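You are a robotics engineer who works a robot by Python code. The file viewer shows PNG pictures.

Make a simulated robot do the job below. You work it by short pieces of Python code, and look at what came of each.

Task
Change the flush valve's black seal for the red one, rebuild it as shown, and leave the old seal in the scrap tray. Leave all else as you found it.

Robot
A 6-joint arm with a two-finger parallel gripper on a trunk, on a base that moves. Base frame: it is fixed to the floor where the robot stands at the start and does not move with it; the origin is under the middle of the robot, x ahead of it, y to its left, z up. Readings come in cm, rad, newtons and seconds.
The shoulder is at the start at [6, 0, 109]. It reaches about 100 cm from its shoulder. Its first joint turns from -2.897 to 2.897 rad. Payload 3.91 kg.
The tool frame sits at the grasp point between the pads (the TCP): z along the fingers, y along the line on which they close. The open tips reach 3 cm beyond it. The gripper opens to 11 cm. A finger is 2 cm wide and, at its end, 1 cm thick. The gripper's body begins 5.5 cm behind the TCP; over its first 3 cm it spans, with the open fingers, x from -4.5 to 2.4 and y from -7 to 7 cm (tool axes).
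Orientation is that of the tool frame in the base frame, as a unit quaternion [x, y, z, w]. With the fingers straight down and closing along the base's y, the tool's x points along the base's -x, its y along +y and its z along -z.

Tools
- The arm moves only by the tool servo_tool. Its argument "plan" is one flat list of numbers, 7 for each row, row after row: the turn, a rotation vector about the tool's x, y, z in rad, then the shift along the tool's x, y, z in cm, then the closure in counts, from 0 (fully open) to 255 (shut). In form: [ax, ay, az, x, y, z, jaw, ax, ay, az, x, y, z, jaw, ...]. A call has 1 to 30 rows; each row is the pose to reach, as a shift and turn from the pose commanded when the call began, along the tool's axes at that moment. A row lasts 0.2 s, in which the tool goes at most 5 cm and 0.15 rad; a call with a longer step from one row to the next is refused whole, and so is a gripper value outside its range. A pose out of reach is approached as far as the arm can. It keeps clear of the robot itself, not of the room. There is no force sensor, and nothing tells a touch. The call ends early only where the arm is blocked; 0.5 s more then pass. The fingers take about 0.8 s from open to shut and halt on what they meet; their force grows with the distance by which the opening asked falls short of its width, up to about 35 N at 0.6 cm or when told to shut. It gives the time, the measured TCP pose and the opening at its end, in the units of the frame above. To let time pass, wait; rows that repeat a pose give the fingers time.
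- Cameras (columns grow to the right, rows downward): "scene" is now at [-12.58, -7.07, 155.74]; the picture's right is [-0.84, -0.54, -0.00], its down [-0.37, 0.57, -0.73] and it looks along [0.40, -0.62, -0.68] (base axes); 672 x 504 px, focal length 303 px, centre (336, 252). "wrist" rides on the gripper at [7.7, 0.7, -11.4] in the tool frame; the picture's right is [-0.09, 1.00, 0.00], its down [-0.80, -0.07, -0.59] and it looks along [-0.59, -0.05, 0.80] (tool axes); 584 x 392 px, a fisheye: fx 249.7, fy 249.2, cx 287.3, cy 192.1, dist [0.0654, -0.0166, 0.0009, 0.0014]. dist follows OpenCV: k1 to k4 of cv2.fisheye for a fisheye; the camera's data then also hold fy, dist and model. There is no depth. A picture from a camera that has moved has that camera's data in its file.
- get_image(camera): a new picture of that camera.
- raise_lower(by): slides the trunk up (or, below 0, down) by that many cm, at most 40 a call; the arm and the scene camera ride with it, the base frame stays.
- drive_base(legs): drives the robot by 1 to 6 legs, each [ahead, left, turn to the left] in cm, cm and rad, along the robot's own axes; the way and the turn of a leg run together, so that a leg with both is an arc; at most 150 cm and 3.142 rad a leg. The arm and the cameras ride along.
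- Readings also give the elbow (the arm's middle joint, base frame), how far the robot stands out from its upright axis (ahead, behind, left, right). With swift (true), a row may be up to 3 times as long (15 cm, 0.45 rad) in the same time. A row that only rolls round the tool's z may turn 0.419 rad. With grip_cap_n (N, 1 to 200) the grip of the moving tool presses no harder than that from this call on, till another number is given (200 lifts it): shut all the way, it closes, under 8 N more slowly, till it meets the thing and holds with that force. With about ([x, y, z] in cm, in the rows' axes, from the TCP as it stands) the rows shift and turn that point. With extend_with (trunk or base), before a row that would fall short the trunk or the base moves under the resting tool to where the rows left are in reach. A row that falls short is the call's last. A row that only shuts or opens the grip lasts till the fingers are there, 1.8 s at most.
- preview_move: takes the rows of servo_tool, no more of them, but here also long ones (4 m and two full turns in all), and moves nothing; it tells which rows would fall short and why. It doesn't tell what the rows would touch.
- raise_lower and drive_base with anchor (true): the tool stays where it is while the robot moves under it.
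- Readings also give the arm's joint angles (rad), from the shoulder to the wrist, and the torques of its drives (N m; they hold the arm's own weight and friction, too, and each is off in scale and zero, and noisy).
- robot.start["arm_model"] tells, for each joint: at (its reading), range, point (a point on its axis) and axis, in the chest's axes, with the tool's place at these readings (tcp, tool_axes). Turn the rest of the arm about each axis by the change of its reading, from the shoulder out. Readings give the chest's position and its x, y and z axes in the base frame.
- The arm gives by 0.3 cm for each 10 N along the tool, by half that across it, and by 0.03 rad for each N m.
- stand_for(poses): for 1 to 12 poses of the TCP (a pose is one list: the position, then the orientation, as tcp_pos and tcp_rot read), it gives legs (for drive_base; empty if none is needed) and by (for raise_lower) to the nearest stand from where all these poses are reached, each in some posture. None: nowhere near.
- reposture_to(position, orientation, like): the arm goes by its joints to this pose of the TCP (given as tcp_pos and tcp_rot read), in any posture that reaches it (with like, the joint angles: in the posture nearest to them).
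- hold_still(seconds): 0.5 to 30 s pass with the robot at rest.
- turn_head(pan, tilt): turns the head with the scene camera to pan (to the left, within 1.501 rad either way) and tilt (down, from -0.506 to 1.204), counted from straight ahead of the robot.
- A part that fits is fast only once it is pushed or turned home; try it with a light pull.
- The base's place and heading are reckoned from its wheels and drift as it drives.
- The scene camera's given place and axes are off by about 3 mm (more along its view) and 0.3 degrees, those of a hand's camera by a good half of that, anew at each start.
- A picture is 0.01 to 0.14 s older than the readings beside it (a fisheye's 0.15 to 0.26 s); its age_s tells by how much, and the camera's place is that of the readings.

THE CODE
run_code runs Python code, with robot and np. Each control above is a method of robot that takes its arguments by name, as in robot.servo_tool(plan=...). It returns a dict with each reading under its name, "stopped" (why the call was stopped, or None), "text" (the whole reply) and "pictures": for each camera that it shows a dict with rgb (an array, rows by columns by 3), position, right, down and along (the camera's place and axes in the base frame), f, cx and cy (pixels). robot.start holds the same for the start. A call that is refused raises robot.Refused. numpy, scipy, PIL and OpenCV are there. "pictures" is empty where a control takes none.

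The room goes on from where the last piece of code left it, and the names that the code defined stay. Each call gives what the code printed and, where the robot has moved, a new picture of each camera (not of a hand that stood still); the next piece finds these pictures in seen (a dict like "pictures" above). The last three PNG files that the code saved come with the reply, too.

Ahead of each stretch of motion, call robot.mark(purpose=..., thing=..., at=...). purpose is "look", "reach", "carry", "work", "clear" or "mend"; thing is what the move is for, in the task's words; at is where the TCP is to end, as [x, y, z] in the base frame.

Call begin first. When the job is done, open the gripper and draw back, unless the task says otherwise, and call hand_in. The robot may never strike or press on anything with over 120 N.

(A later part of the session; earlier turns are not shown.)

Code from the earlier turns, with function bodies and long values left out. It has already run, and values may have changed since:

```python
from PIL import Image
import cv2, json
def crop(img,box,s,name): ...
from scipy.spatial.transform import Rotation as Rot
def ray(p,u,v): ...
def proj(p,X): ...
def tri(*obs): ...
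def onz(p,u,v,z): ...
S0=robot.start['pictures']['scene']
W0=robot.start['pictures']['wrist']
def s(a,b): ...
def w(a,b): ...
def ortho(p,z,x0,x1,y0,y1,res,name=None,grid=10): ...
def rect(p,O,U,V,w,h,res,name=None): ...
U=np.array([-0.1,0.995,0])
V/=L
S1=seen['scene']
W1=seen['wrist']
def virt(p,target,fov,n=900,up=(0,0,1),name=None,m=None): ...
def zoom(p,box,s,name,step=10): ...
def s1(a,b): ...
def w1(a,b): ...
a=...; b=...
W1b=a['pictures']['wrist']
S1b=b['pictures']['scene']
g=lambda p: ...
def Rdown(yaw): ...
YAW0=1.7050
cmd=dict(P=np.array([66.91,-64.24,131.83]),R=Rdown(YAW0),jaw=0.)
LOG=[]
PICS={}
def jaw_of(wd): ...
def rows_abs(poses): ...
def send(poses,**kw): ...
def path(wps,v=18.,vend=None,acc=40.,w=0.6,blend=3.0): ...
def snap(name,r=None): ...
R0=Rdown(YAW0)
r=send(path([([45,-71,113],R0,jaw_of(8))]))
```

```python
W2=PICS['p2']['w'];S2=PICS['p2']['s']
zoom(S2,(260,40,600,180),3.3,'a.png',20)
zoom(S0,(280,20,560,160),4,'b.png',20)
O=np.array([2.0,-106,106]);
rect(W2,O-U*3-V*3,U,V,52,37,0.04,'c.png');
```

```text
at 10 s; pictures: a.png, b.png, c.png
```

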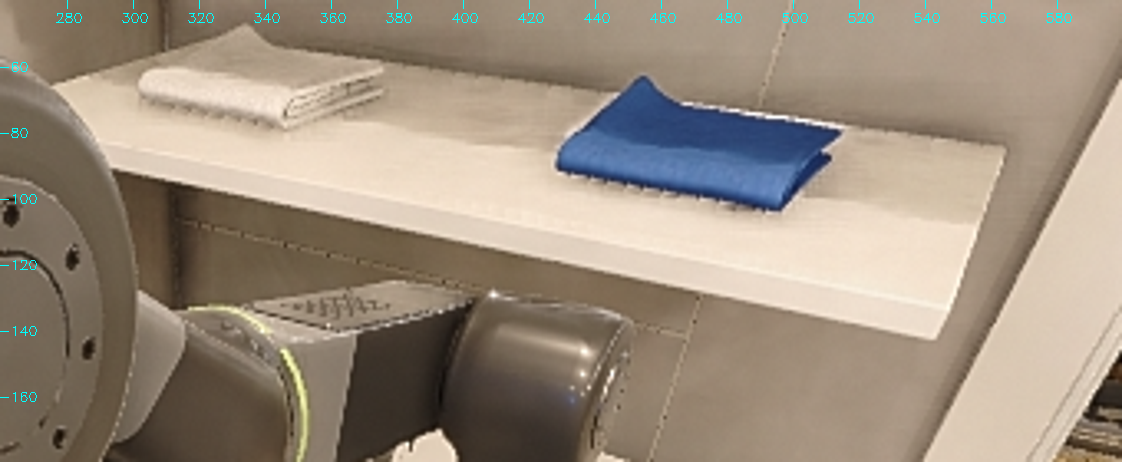

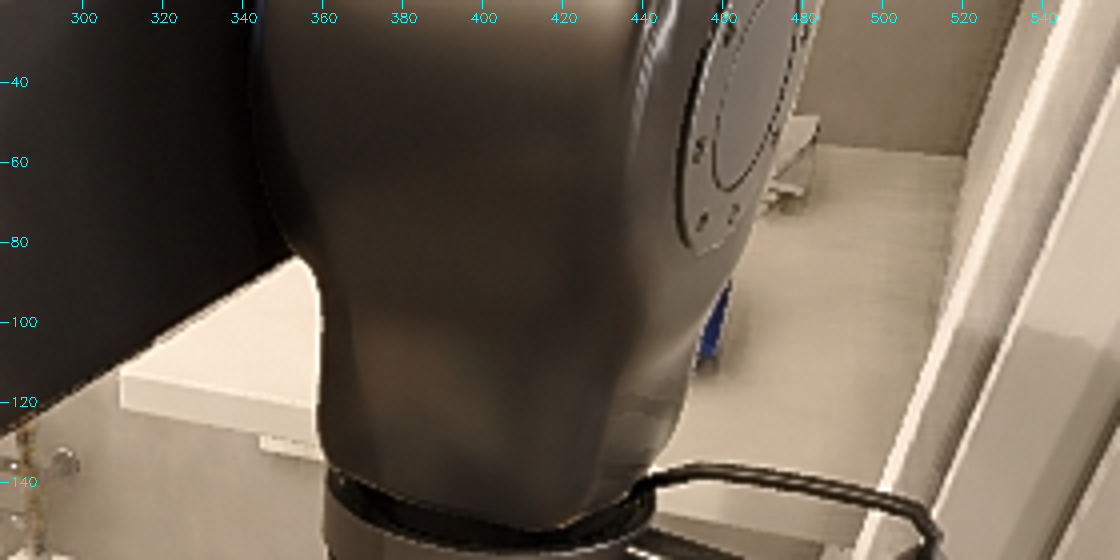

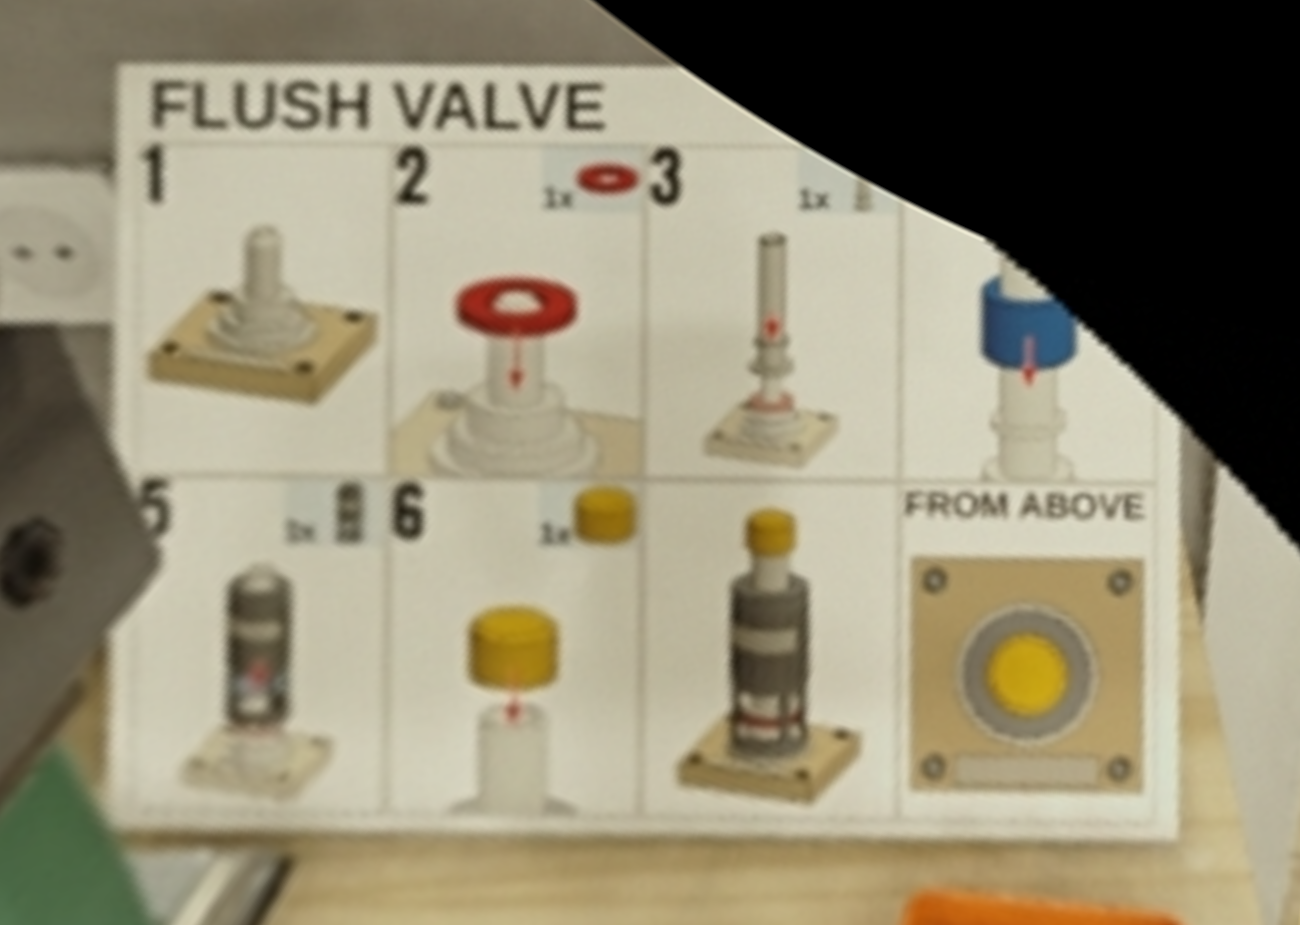

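```python
print('shelf front corner top',tri((S2,260+946/3.3-.5,40+305/3.3-.5),(S0,280+121/4-.5,20+372/4-.5)))
print('shelf front corner bottom',tri((S2,260+936/3.3-.5,40+339/3.3-.5),(S0,280+121/4-.5,20+408/4-.5)))
zoom(W2,(185,0,305,150),7,'a.png')
zoom(W2,(115,5,195,90),9,'b.png')
zoom(S2,(360,190,480,360),6,'c.png')
```

```text
shelf front corner top (array([ 27.075, -58.711, 135.058]), [0.54, 0.54])
shelf front corner bottom (array([ 27.002, -58.454, 133.333]), [0.52, 0.52])
at 10 s; pictures: a.png, b.png, c.png
```

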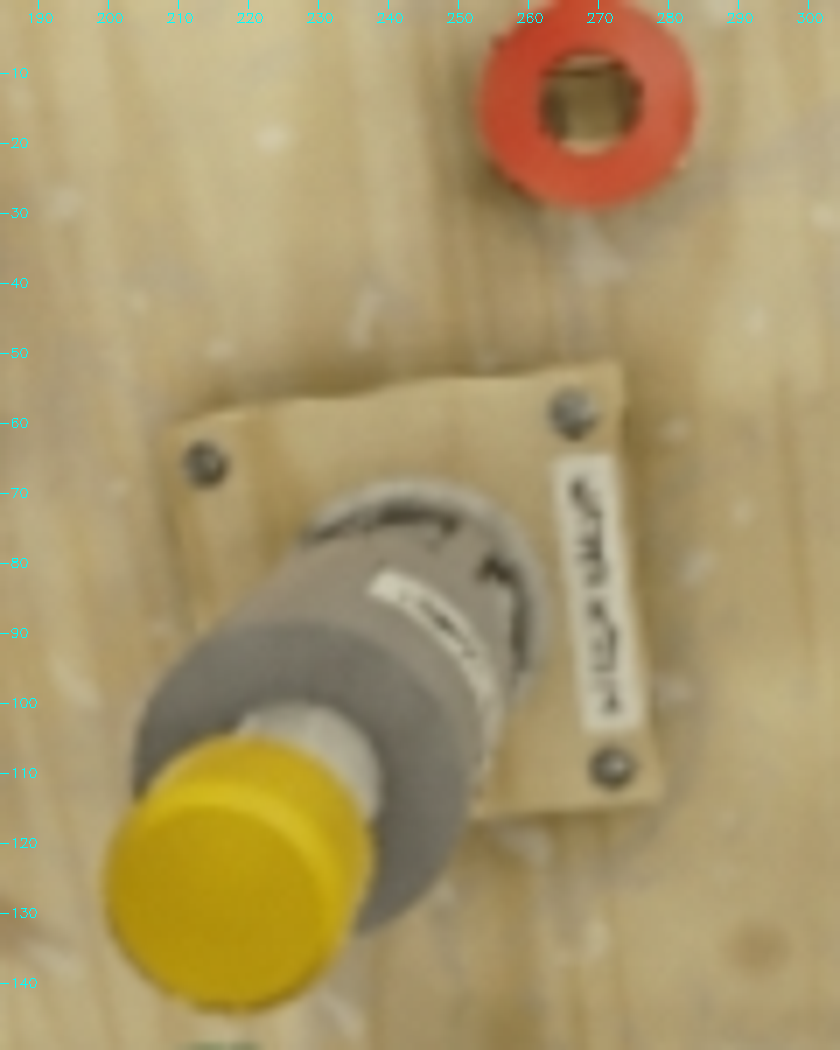

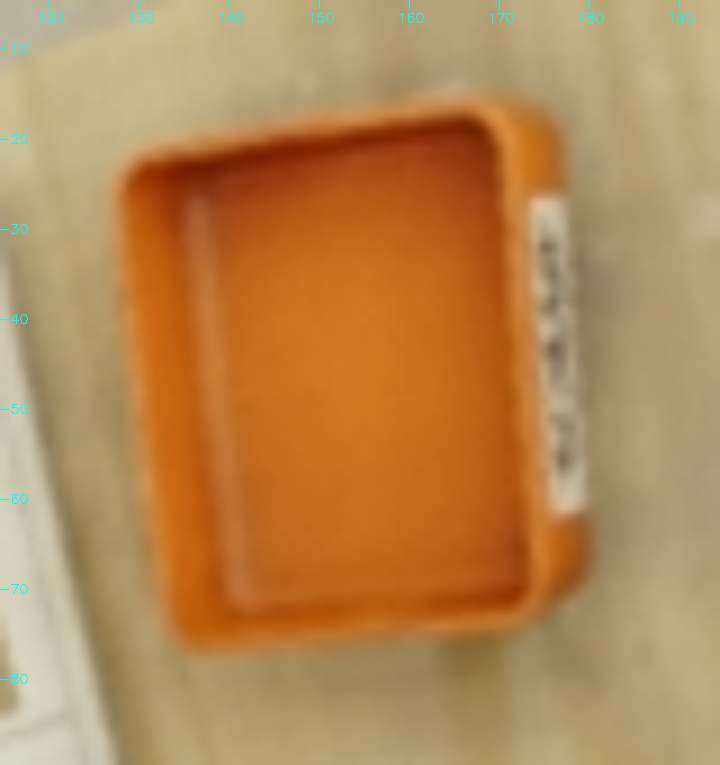

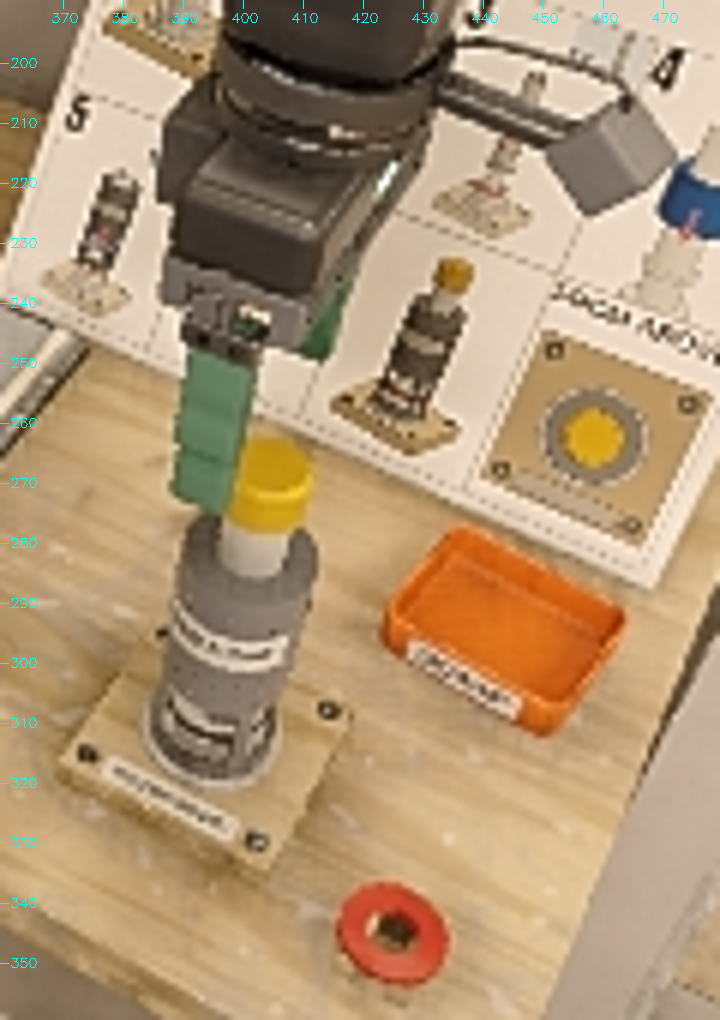

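```python
from scipy.optimize import least_squares
def zp(box0,s_,a,b): return (box0[0]+a/s_-.5,box0[1]+b/s_-.5)
OBS=[]
def ob(pic,cam,name,uv,sig=0.4): OBS.append((pic,cam,name,np.array(uv,float),sig))
for n,a,b in [('seal',(523,720),(702,324)),('cap',(359,106),(344,918)),('FR',(340,600),(716,551)),('FL',(117,485),(780,812)),('BR',(438,425),(474,603))]:
    ob('p1','s',n,zp((360,255),8,*a));ob('p1','w',n,zp((95,10),8,*b))
ob('p1','w','knot',zp((95,10),8,927,946),.6);ob('p2','w','knot',zp((185,0),7,757,947),.6)
for n,a in [('seal',(588,100)),('FR',(574,413)),('FL',(612,767)),('BR',(205,464)),('cap',(226,900))]: ob('p2','w',n,zp((185,0),7,*a),.4 if n!='cap' else 1)
for n,a in [('seal',(194,860)),('FR',(349,724)),('BR',(612,814)),('BL',(750,634)),('cap',(523,160))]: ob('p0','s',n,zp((270,190),12,*a))
ob('p1','s','BL',zp((360,255),8,217,320),.8)
ob('p0','w','seal',w(858,701)[1:])
PICS['p0']=dict(w=W0,s=S0,cmd=dict(P=np.array([-3.6,-31.45,131.9]),R=Rdown(np.pi),jaw=0),r={k:v for k,v in robot.start.items() if k!='pictures'})
def camR(p): return np.stack([p['right'],p['down'],p['along']],1)
for k in PICS:
    q=PICS[k];Rm=Rot.from_quat(q['r']['tcp_rot']).as_matrix()
    print(k,Rm.T@(q['w']['position']-q['r']['tcp_pos']),Rm.T@(q['w']['position']-q['cmd']['P']),Rot.from_matrix(Rm.T@camR(q['w'])).as_rotvec(),q['s']['position'],Rot.from_matrix(camR(q['s'])).as_rotvec(),q['r']['chest position'],q['r']['robot x, y, heading'])
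for n in ['seal','FR','FL','BR','cap','knot']:
    for sel in (['p1w','p2w'],['p1s','p2w'],['p0s','p1s']):
        o=[(PICS[p][c],*uv) for p,c,nn,uv,sg in OBS if nn==n and p+c in sel]
        if len(o)>1: print(n,sel,*tri(*o))
```

```text
p1 [  7.819   0.407 -11.401] [  7.819   0.407 -11.401] [-0.485 -0.523  1.598] [ 89.86 -52.17 155.73] [-1.088 -2.371  1.037] [98.56, -63.59, 108.91] [98.73, -63.7, -1.437]
p2 [  7.567   0.488 -11.469] [  7.303   0.573 -11.369] [-0.481 -0.527  1.594] [ 89.69 -52.26 155.73] [-1.088 -2.372  1.036] [98.4, -63.66, 109.06] [98.73, -63.7, -1.437]
p0 [  7.79   0.77 -11.49] [  7.87   0.68 -11.43] [-0.481 -0.525  1.596] [-12.58  -7.07 155.74] [-0.763  2.576 -1.126] [-0.03, -0.07, 109.1] [-0.28, -0.16, -0.006]
seal ['p1w', 'p2w'] [ 41.503 -60.973  81.395] [0.18, 0.18]
seal ['p1s', 'p2w'] [ 41.803 -61.675  82.43 ] [0.5, 0.5]
seal ['p0s', 'p1s'] [ 42.569 -61.247  82.436] [0.98, 0.98]
FR ['p1w', 'p2w'] [ 41.411 -68.148  81.787] [0.25, 0.25]
FR ['p1s', 'p2w'] [ 41.575 -68.867  81.916] [0.49, 0.49]
FR ['p0s', 'p1s'] [ 42.546 -68.35   82.365] [0.97, 0.97]
FL ['p1w', 'p2w'] [ 42.55  -76.862  81.874] [0.23, 0.23]
FL ['p1s', 'p2w'] [ 42.559 -77.751  81.47 ] [0.49, 0.49]
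BR ['p1w', 'p2w'] [ 32.551 -69.347  81.522] [0.26, 0.26]
BR ['p1s', 'p2w'] [ 32.908 -70.011  82.22 ] [0.51, 0.51]
BR ['p0s', 'p1s'] [ 33.739 -69.573  82.283] [1.0, 1.0]
cap ['p1w', 'p2w'] [ 37.946 -72.862 101.007] [0.29, 0.29]
cap ['p1s', 'p2w'] [ 37.608 -73.927 100.145] [0.37, 0.37]
cap ['p0s', 'p1s'] [ 38.829 -73.321 100.93 ] [0.71, 0.71]
knot ['p1w', 'p2w'] [ 46.527 -82.408  80.012] [0.23, 0.23]
at 10 s; pictures: none, as the robot has not moved
```

```python
HE_R=Rot.from_rotvec([-0.482,-0.525,1.596]).as_matrix();HE_t=np.array([7.7,0.7,-11.4])
def toolpose(k):
    q=PICS[k];Rm=Rot.from_quat(q['r']['tcp_rot']).as_matrix();Rc=camR(q['w'])@HE_R.T
    R=Rot.from_matrix([Rm,Rc]).mean().as_matrix()
    P=(np.array(q['r']['tcp_pos'])+(q['w']['position']-R@HE_t))/2
    return P,R
CAL=dict(he=np.zeros(6),sc=np.zeros(6),b0=np.zeros(3),d={})
def campose(k,c,cal=None):
    cal=cal or CAL;q=PICS[k];p=dict(q[c])
    if c=='w':
        P,R=toolpose(k);d=cal['d'].get(k,np.zeros(6));P=P+d[:3];R=Rot.from_rotvec(d[3:]).as_matrix()@R
        pos=P+R@(HE_t+cal['he'][:3]);RR=R@Rot.from_rotvec(cal['he'][3:]).as_matrix()@HE_R
    else:
        src=q['s'] if k=='p0' else SREF
        RR=camR(src);pos=src['position']+RR@cal['sc'][:3];RR=RR@Rot.from_rotvec(cal['sc'][3:]).as_matrix()
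    if k=='p0':
        Rz=Rot.from_rotvec([0,0,cal['b0'][2]]).as_matrix();pos=Rz@pos+np.r_[cal['b0'][:2],0];RR=Rz@RR
    p.update(position=pos,right=RR[:,0],down=RR[:,1],along=RR[:,2]);return p
SREF=dict(S1);SREF['position']=(S1['position']+S2['position'])/2
PT={}
def ba(extra=None,verbose=True):
    names=sorted({o[2] for o in OBS});ks=sorted({o[0] for o in OBS if o[1]=='w'})
    X0=[]
    for n in names:
        o=[(campose(p,c),*uv) for p,c,nn,uv,sg in OBS if nn==n]
        X0.append(PT[n] if n in PT else tri(*o)[0])
    def unpack(x):
        cal=dict(he=x[:6],sc=x[6:12],b0=x[12:15],d={k:x[15+6*i:21+6*i] for i,k in enumerate(ks)})
        return cal,dict(zip(names,x[15+6*len(ks):].reshape(-1,3)))
    def res(x):
        cal,pt=unpack(x);cams={};out=[]
        for p,c,n,uv,sg in OBS:
            if (p,c) not in cams: cams[p,c]=campose(p,c,cal)
            out+=list((proj(cams[p,c],pt[n])[0]-uv)/sg)
        out+=list(cal['he']/np.r_[.17,.17,.17,.0035,.0035,.0035])+list(cal['sc']/np.r_[.3,.3,.5,.0055,.0055,.0055])+list(cal['b0']/np.r_[1.5,1.5,.02])
        for k in ks: out+=list(cal['d'][k]/np.r_[.09,.09,.07,.0015,.0015,.0015])
        if extra: out+=list(extra(cal,pt))
        return np.array(out)
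    x0=np.r_[CAL['he'],CAL['sc'],CAL['b0'],np.concatenate([CAL['d'].get(k,np.zeros(6)) for k in ks]),np.ravel(X0)]
    sol=least_squares(res,x0,loss='soft_l1',f_scale=2,x_scale='jac');cal,pt=unpack(sol.x);CAL.update(cal);PT.update(pt)
    sd=np.sqrt(np.diag(np.linalg.pinv(sol.jac.T@sol.jac)));_,sp=unpack(sd)
    if verbose:
        print('cost',sol.cost,'n',len(OBS),'he',cal['he'],'sc',cal['sc'],'b0',cal['b0'])
        for n in names: print(n,pt[n],'+-',sp[n])
        rr=res(sol.x)[:2*len(OBS)].reshape(-1,2)
        print([(o[0],o[1],o[2],a.round(1).tolist()) for o,a in zip(OBS,rr) if np.abs(a).max()>2])
def ex1(cal,pt):
    c=(pt['FL']+pt['BR'])/2
    return np.r_[(pt['FR'][2]-pt['FL'][2])/.02,(pt['FR'][2]-pt['BR'][2])/.02,(pt['FR'][2]-pt['BL'][2])/.02,((pt['FR']+pt['BL'])/2-c)[:2]/.03,(pt['cap']-c)[:2]/.1]
ba(ex1)
```

```text
cost 6.826053608183977 n 24 he [-0.045 -0.004 -0.031 -0.    -0.003 -0.003] sc [ 0.177  0.119  0.057 -0.006  0.007 -0.002] b0 [ 0.198 -1.295  0.003]
BL [ 34.015 -78.276  82.038] +- [0.276 0.278 0.445]
BR [ 32.907 -69.538  82.039] +- [0.267 0.243 0.444]
FL [ 42.761 -77.07   82.037] +- [0.235 0.263 0.444]
FR [ 41.647 -68.346  82.038] +- [0.235 0.238 0.444]
cap [ 37.867 -73.268 100.561] +- [0.244 0.241 0.342]
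knot [ 46.723 -82.694  79.973] +- [0.256 0.377 0.699]
seal [ 41.771 -61.211  82.133] +- [0.235 0.231 0.429]
[]
at 10 s; pictures: none, as the robot has not moved
```

```python
robot.mark(purpose="reach",thing="yellow cap",at=[37.85,-73.2,105.5])
r=send(path([([37.85,-73.2,109],R0,jaw_of(6.5)),([37.85,-73.2,105.5],R0,jaw_of(6.5))],v=14))
q=snap('p3');zoom(q['w'],(200,30,380,220),5.5,'a.png');zoom(q['s'],(360,220,450,340),8,'b.png')
```

```text
t 11.9 cmd [ 37.85 -73.2  105.5 ] meas-cmd [-0.08 -0.36  0.11] rot err [-0.003 -0.     0.   ] w 6.47 
  q [1.539, 0.827, 0.0, 1.049, 0.003, 1.264, -1.539] tq [-0.9, -23.63, -0.21, -8.42, -0.88, -0.02, 0.05]
{"joints allow a turn about the tool's z of": [4.538, -1.396]}
at 12 s; pictures: scene, wrist, a.png, b.png
```

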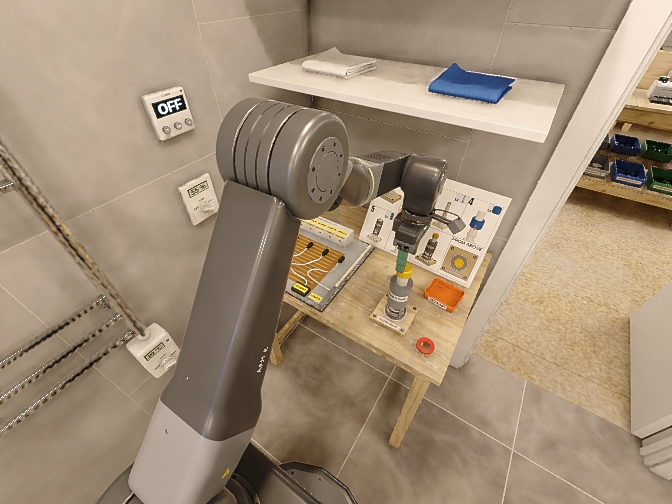

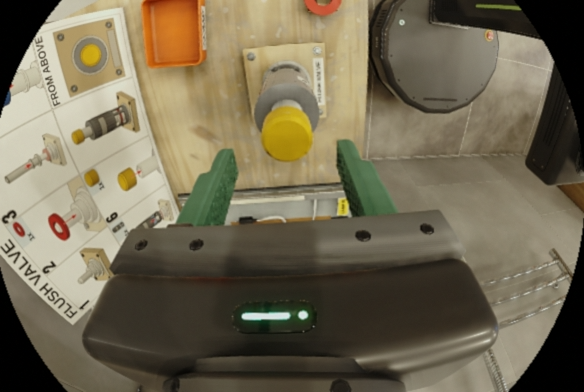

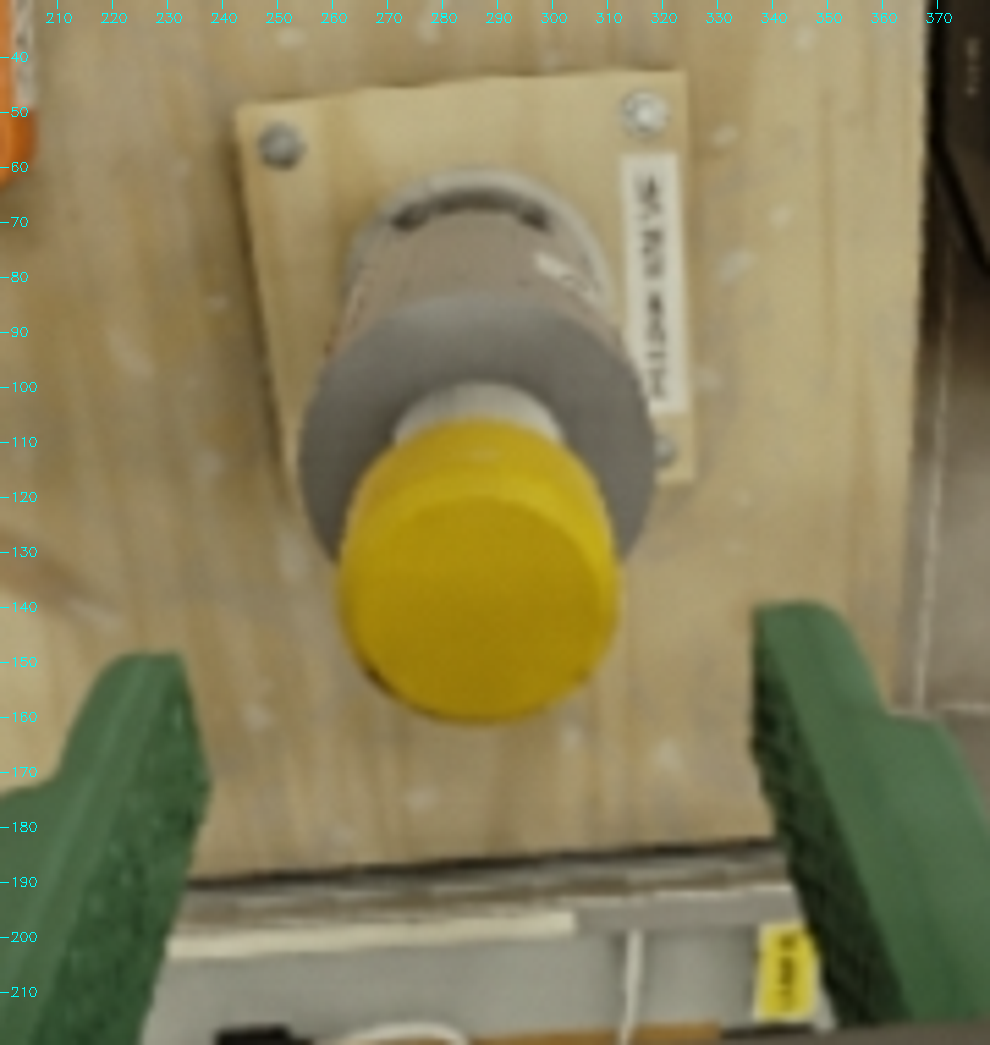

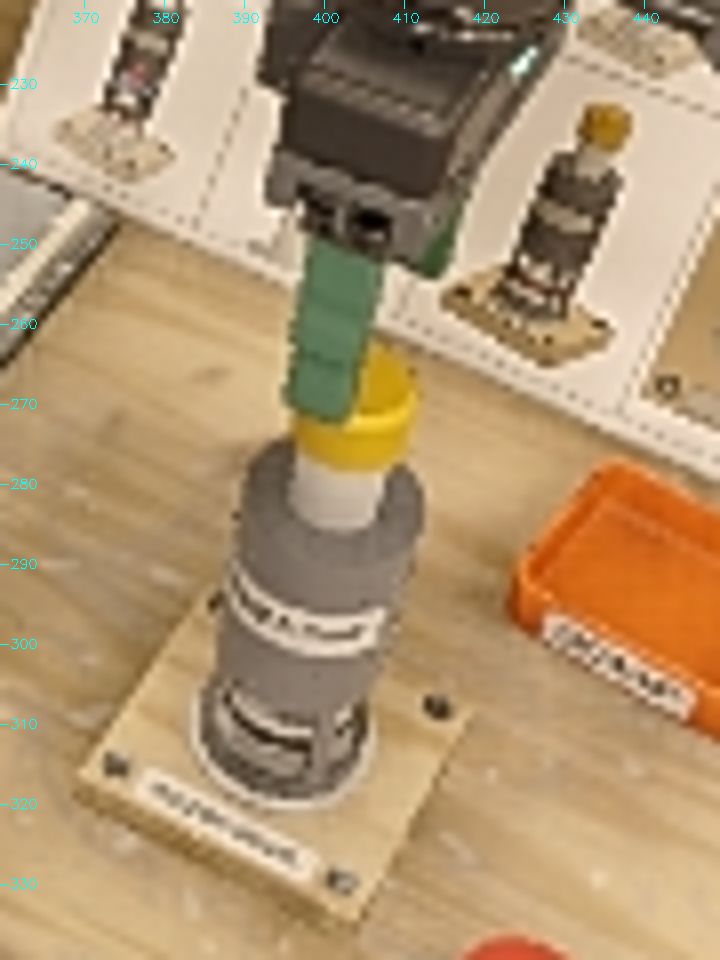

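```python
for n,a in [('FR',(645,113)),('BR',(281,146))]: ob('p3','w',n,zp((200,30),5.5,*a),.35)
ob('p3','w','FL',zp((200,30),5.5,657,451),.8)
ob('p3','w','cap',zp((200,30),5.5,480,597),1.2)
ba(ex1)
def circ(c,z,r,n=72):
    t=np.linspace(0,2*np.pi,n,endpoint=False);return np.stack([c[0]+r*np.cos(t),c[1]+r*np.sin(t),np.full(n,z)],1)
def over(k,c,box,s_,curves,name,gain=1.0):
    p=campose(k,c);im=Image.fromarray(p['rgb']).crop(box)
    im=np.array(im.resize((int(im.width*s_),int(im.height*s_)),Image.BICUBIC))
    if gain!=1: im=np.clip(255*(im/255.)**(1/gain),0,255).astype('u1')
    cols=[(0,255,255),(255,0,255),(0,255,0),(255,0,0),(0,0,255),(255,255,255)]
    for i,C in enumerate(curves):
        for u,v in (proj(p,C)+.5-np.array(box[:2]))*s_:
            cv2.circle(im,(int(round(u)),int(round(v))),1,cols[i%6],-1)
    if name: Image.fromarray(im).save(name)
    return im
def fingers(k,wd=None):
    P,R=toolpose(k);d=CAL['d'].get(k,np.zeros(6));P=P+d[:3];R=Rot.from_rotvec(d[3:]).as_matrix()@R
    wd=wd or PICS[k]['r']['width'];L=[]
    for sg in (-1,1):
        for x in np.linspace(-1,1,11): L+= [(x,sg*wd/2,3),(x,sg*(wd/2+1),3)]
        for z in np.linspace(-2,3,16): L+=[(1,sg*wd/2,z),(-1,sg*wd/2,z)]
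    return P+np.array(L)@R.T
AX=(PT['FL']+PT['BR'])[:2]/2;print(AX)
cv=lambda:[circ(AX,100.5,1.8),circ(AX,98.1,1.8),circ(AX,95.2,2.8),circ(AX,95.2,1.35),circ(AX,82.3,3.2)]
over('p3','w',(200,30,380,220),5.5,cv()+[fingers('p3')],'a.png')
over('p3','s',(360,220,450,340),8,cv()+[fingers('p3')],'b.png')
over('p2','w',(185,40,305,180),7,cv()+[fingers('p2')],'c.png');
```

```text
cost 8.300197172691806 n 28 he [-0.039 -0.013 -0.029 -0.    -0.003 -0.004] sc [ 0.14   0.138 -0.024 -0.006  0.006 -0.002] b0 [-0.15  -1.186  0.001]
BL [ 33.865 -78.459  81.641] +- [0.229 0.241 0.343]
BR [ 32.723 -69.666  81.642] +- [0.216 0.212 0.343]
FL [ 42.663 -77.231  81.641] +- [0.21  0.229 0.343]
FR [ 41.514 -68.449  81.642] +- [0.206 0.21  0.343]
cap [ 37.733 -73.395 100.287] +- [0.2   0.21  0.273]
knot [ 46.67  -82.862  79.663] +- [0.241 0.355 0.668]
seal [ 41.659 -61.256  81.781] +- [0.212 0.211 0.351]
[]
[ 37.693 -73.448]
at 12 s; pictures: a.png, b.png, c.png
```

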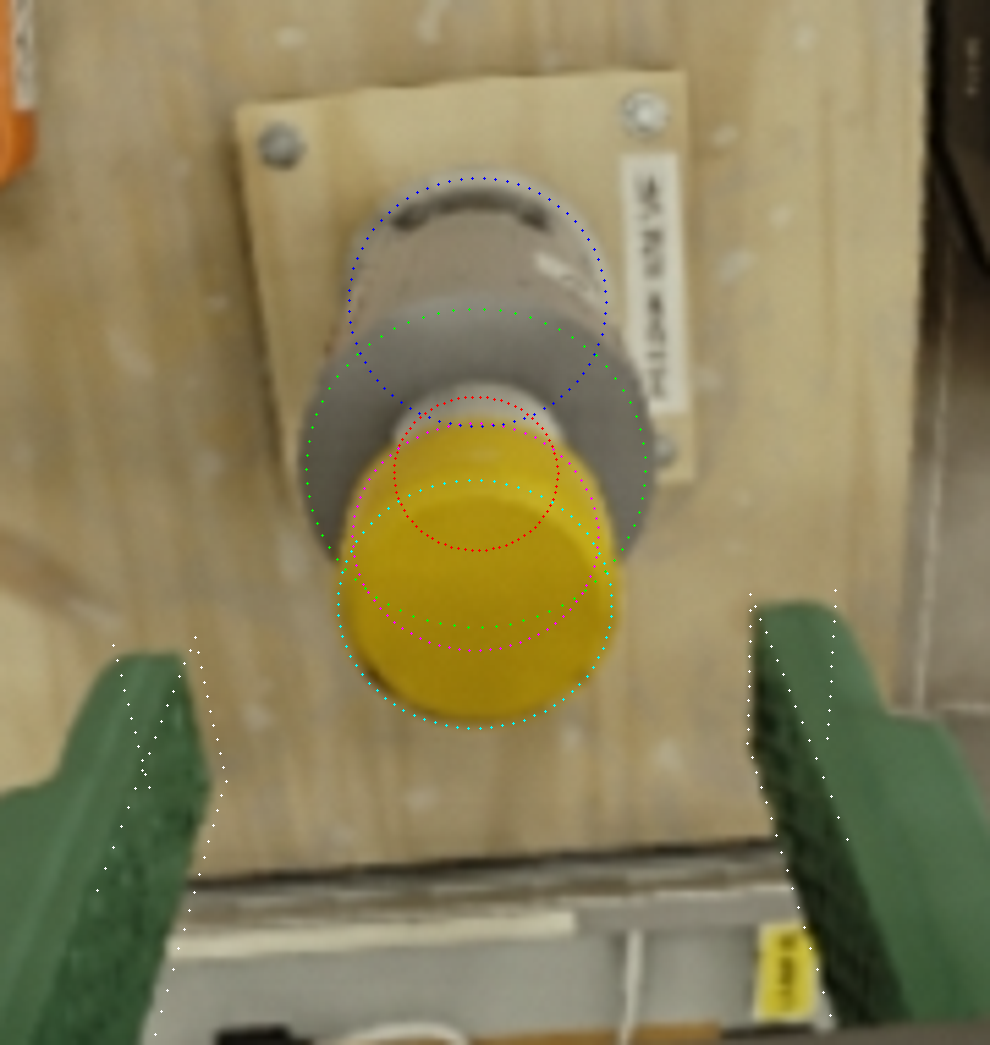

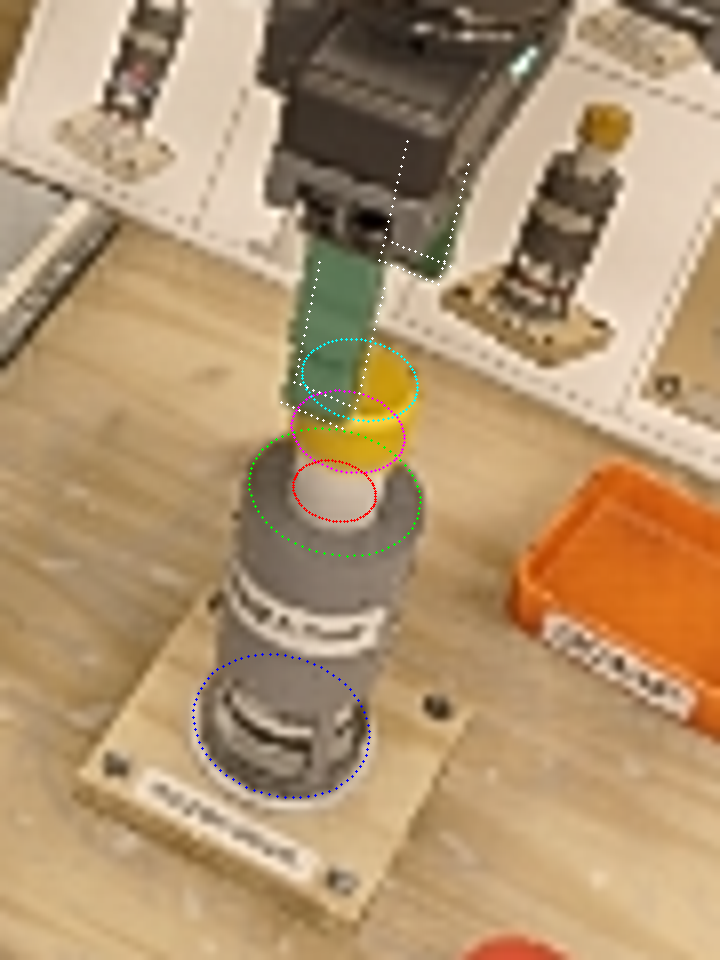

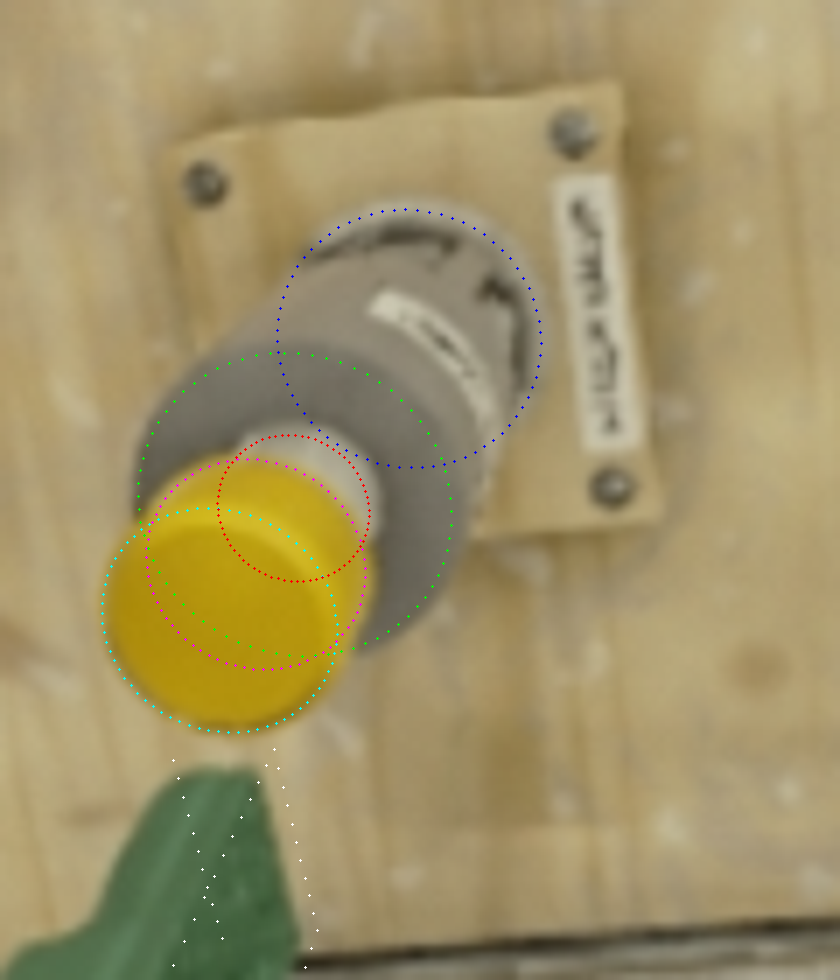

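```python
def handcam(cal=None):
    cal=cal or CAL;p=dict(W1);RR=Rot.from_rotvec(cal['he'][3:]).as_matrix()@HE_R
    p.update(position=HE_t+cal['he'][:3],right=RR[:,0],down=RR[:,1],along=RR[:,2]);return p
FL_=zp((200,30),5.5,210,778);FR_=zp((200,30),5.5,753,745)
FL2=zp((200,30),5.5,182,662);FR2=zp((200,30),5.5,755,610)
def ex2(cal,pt):
    h=handcam(cal);a=onz(h,*FL_,2.9);b=onz(h,*FR_,2.9);c=onz(h,*FL2,2.9);d=onz(h,*FR2,2.9)
    return np.r_[ex1(cal,pt),(a[1]+b[1])/2/.03,(c[1]+d[1])/2/.03,(a[0]+b[0]+c[0]+d[0])/4/.1]
h=handcam();print([onz(h,*u,2.9) for u in (FL_,FR_,FL2,FR2)])
ba(ex2)
h=handcam();print([onz(h,*u,2.9) for u in (FL_,FR_,FL2,FR2)])
def truepose(k):
    P,R=toolpose(k);d=CAL['d'].get(k,np.zeros(6));return P+d[:3],Rot.from_rotvec(d[3:]).as_matrix()@R
for k in ['p1','p2','p3']:
    P,R=truepose(k);print(k,P-PICS[k]['cmd']['P'],Rot.from_matrix(R@R0.T).as_rotvec())
AX=(PT['FL']+PT['BR'])[:2]/2
P,R=truepose('p3');print(AX,'cap in tool',R.T@(PT['cap']-P))
a=ortho(campose('p2','w'),80,10,60,-105,-50,0.06,'a.png',5)
a=ortho(campose('p1','s'),80,10,60,-105,-50,0.06,'b.png',5)
```

```text
[array([-0.883, -3.396,  2.9  ]), array([-0.97 ,  3.288,  2.9  ]), array([ 0.739, -3.423,  2.9  ]), array([0.845, 3.273, 2.9  ])]
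cost 8.540917224832178 n 28 he [-0.002  0.046 -0.006 -0.001 -0.003 -0.004] sc [ 0.141  0.156 -0.046 -0.007  0.006 -0.002] b0 [-0.061 -1.224  0.002]
BL [ 33.925 -78.406  81.615] +- [0.141 0.194 0.334]
BR [ 32.782 -69.613  81.615] +- [0.124 0.157 0.333]
FL [ 42.723 -77.178  81.615] +- [0.112 0.179 0.333]
FR [ 41.573 -68.397  81.615] +- [0.109 0.153 0.333]
cap [ 37.791 -73.345 100.263] +- [0.103 0.16  0.263]
knot [ 46.73  -82.809  79.636] +- [0.158 0.324 0.662]
seal [ 41.718 -61.203  81.756] +- [0.122 0.153 0.34 ]
[]
[array([-0.828, -3.326,  2.9  ]), array([-0.915,  3.345,  2.9  ]), array([ 0.791, -3.354,  2.9  ]), array([0.896, 3.331, 2.9  ])]
p1 [-0.095 -0.046  0.005] [-0.002 -0.001  0.001]
p2 [-0.079 -0.301 -0.076] [ 0.003 -0.001 -0.001]
p3 [-0.115 -0.295  0.101] [-0.004 -0.001  0.   ]
[ 37.752 -73.396] cap in tool [0.16  0.075 5.337]
at 12 s; pictures: a.png, b.png
```

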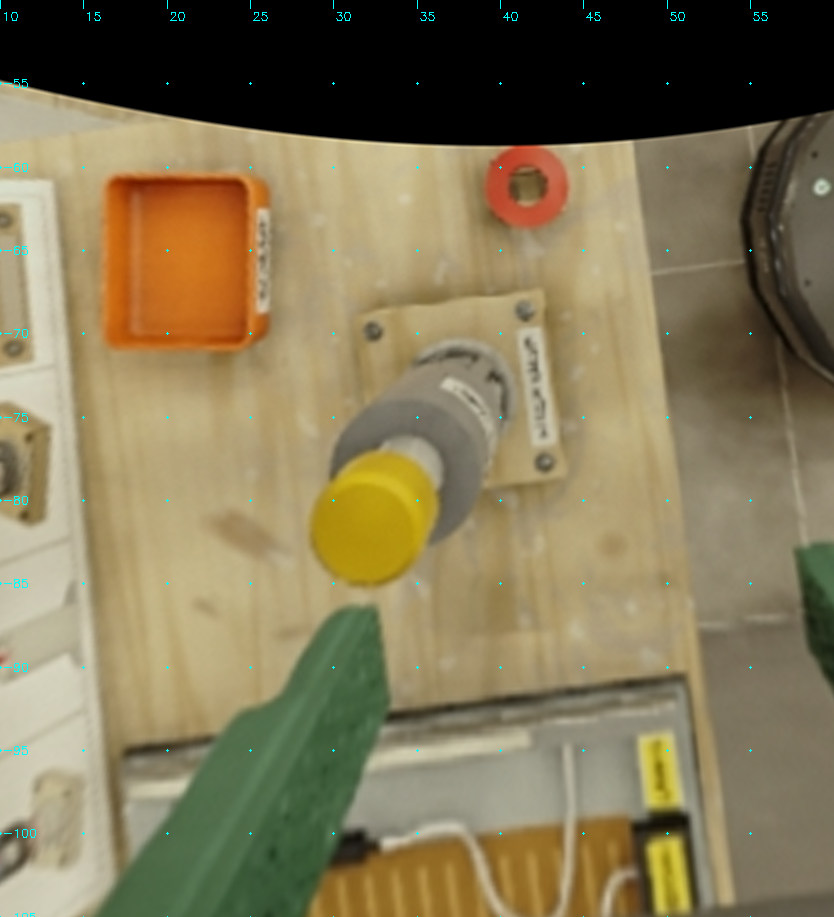

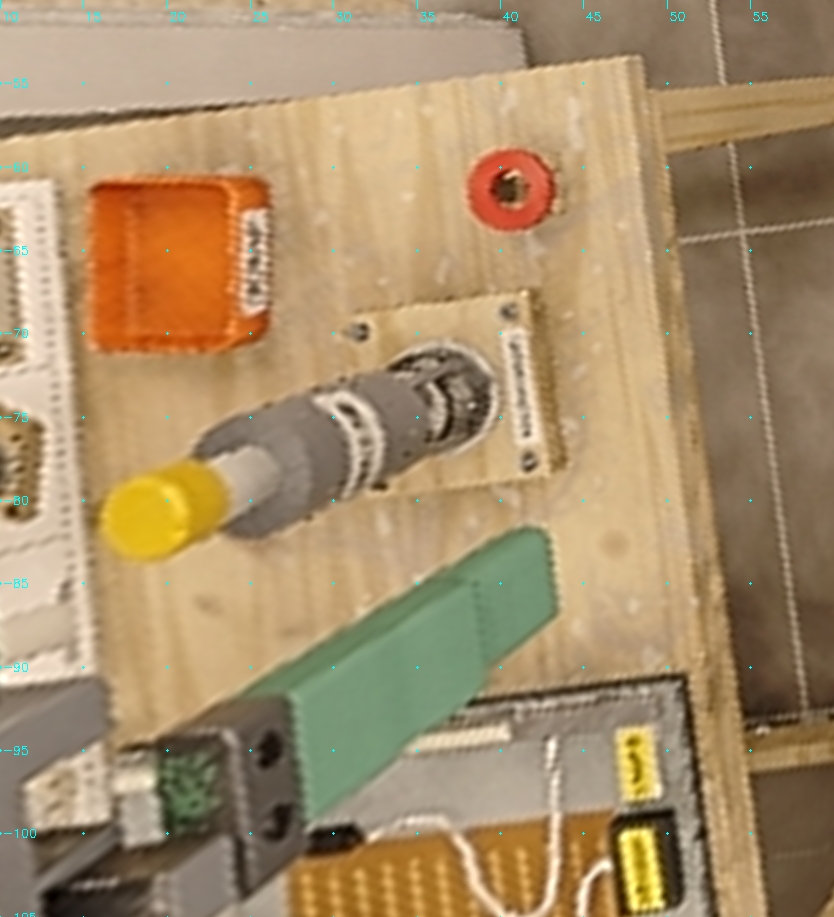

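```python
AXC=np.array([37.88,-73.08])   # valve axis in commanded coordinates
def grip(j,**kw): return send([(cmd['P'],cmd['R'],j)],**kw)
robot.mark(purpose="reach",thing="yellow cap",at=[*AXC,101.3])
r=send(path([([*AXC,101.3],R0,jaw_of(5.2))],v=8))
q=snap('p4')
r=grip(255)
q=snap('p5')
a=over('p4','w',(200,60,380,250),4,[fingers('p4')],None);b=over('p5','w',(200,60,380,250),4,[fingers('p5')],None)
Image.fromarray(np.hstack([a,b])).save('a.png');zoom(q['s'],(360,230,450,340),8,'b.png')
```

```text
t 13.2 cmd [ 37.88 -73.08 101.3 ] meas-cmd [ 0.02 -0.31  0.14] rot err [ 0.002 -0.001  0.   ] w 5.2 
  q [1.538, 0.873, 0.0, 1.094, 0.0, 1.175, -1.538] tq [-0.55, -24.37, 0.09, -7.71, -0.91, -0.02, 0.0]
{"joints allow a turn about the tool's z of": [4.538, -1.396]}
t 14.4 cmd [ 37.88 -73.08 101.3 ] meas-cmd [ 0.   -0.32  0.17] rot err [ 0.001 -0.008  0.   ] w 3.65 
  q [1.538, 0.874, 0.0, 1.089, 0.0, 1.183, -1.538] tq [-0.65, -23.3, 0.3, -7.2, -0.74, -0.19, -0.03]
{"joints allow a turn about the tool's z of": [4.538, -1.396]}
at 14 s; pictures: scene, wrist, a.png, b.png
```

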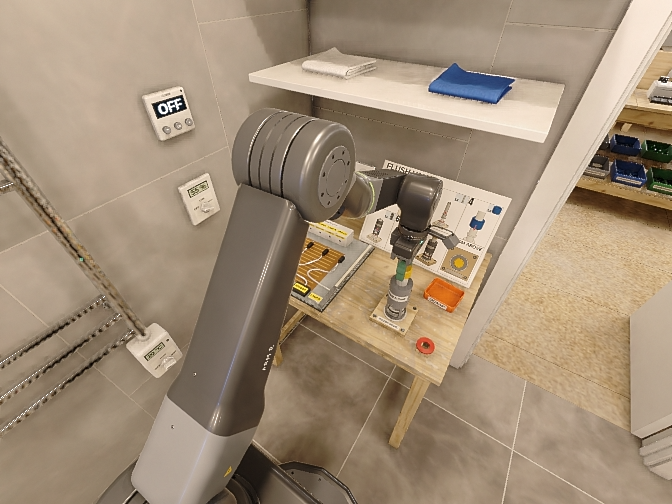

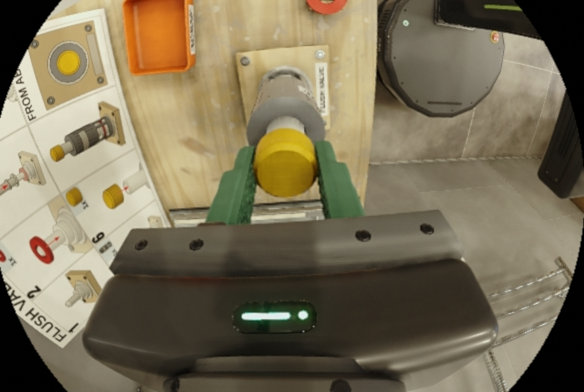

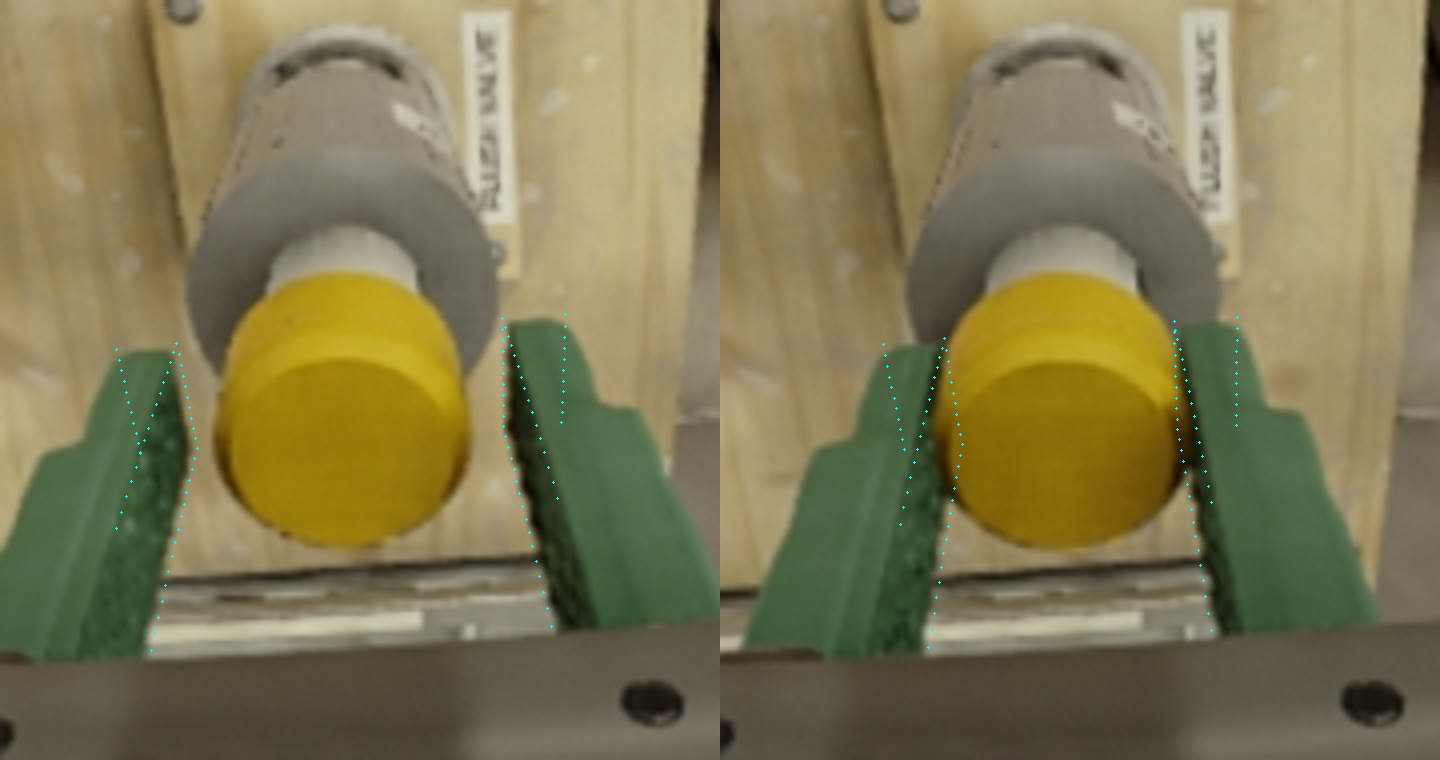

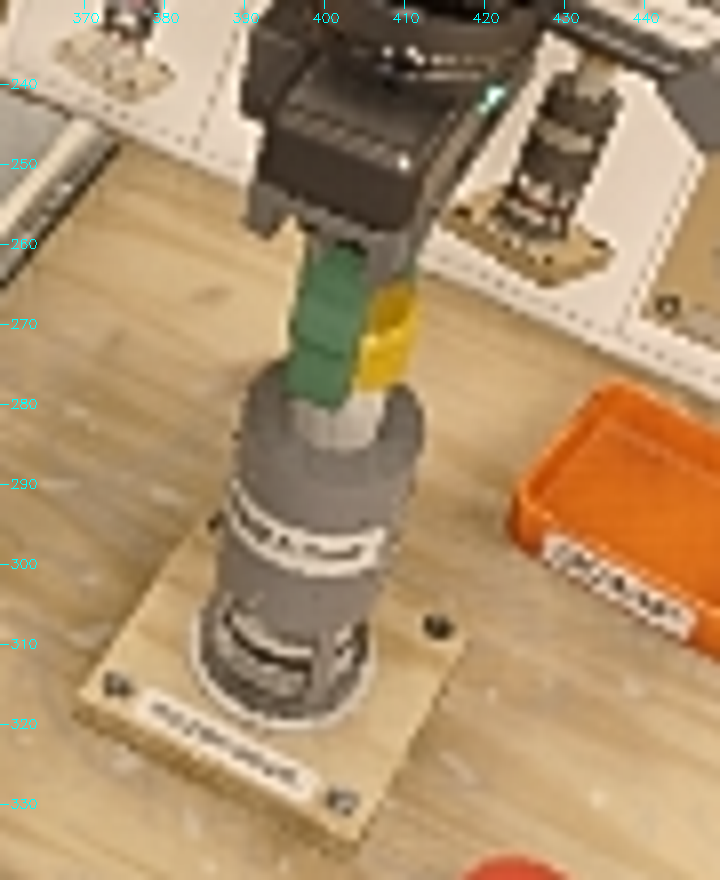

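```python
robot.mark(purpose="work",thing="yellow cap",at=[*AXC,105.0])
r=send(path([([*AXC,105.0],R0,255)],v=5))
q=snap('p6')
zoom(q['w'],(200,30,380,220),5,'a.png');zoom(q['s'],(360,230,450,340),8,'b.png')
```

```text
t 15.7 cmd [ 37.88 -73.08 105.  ] meas-cmd [ 0.08 -0.25  0.03] rot err [-0.001 -0.004  0.002] w 3.65 
  q [1.539, 0.833, 0.0, 1.056, 0.002, 1.257, -1.539] tq [-0.97, -24.19, -0.12, -8.75, -0.99, 0.11, -0.02]
{"joints allow a turn about the tool's z of": [4.538, -1.396]}
at 16 s; pictures: scene, wrist, a.png, b.png
```

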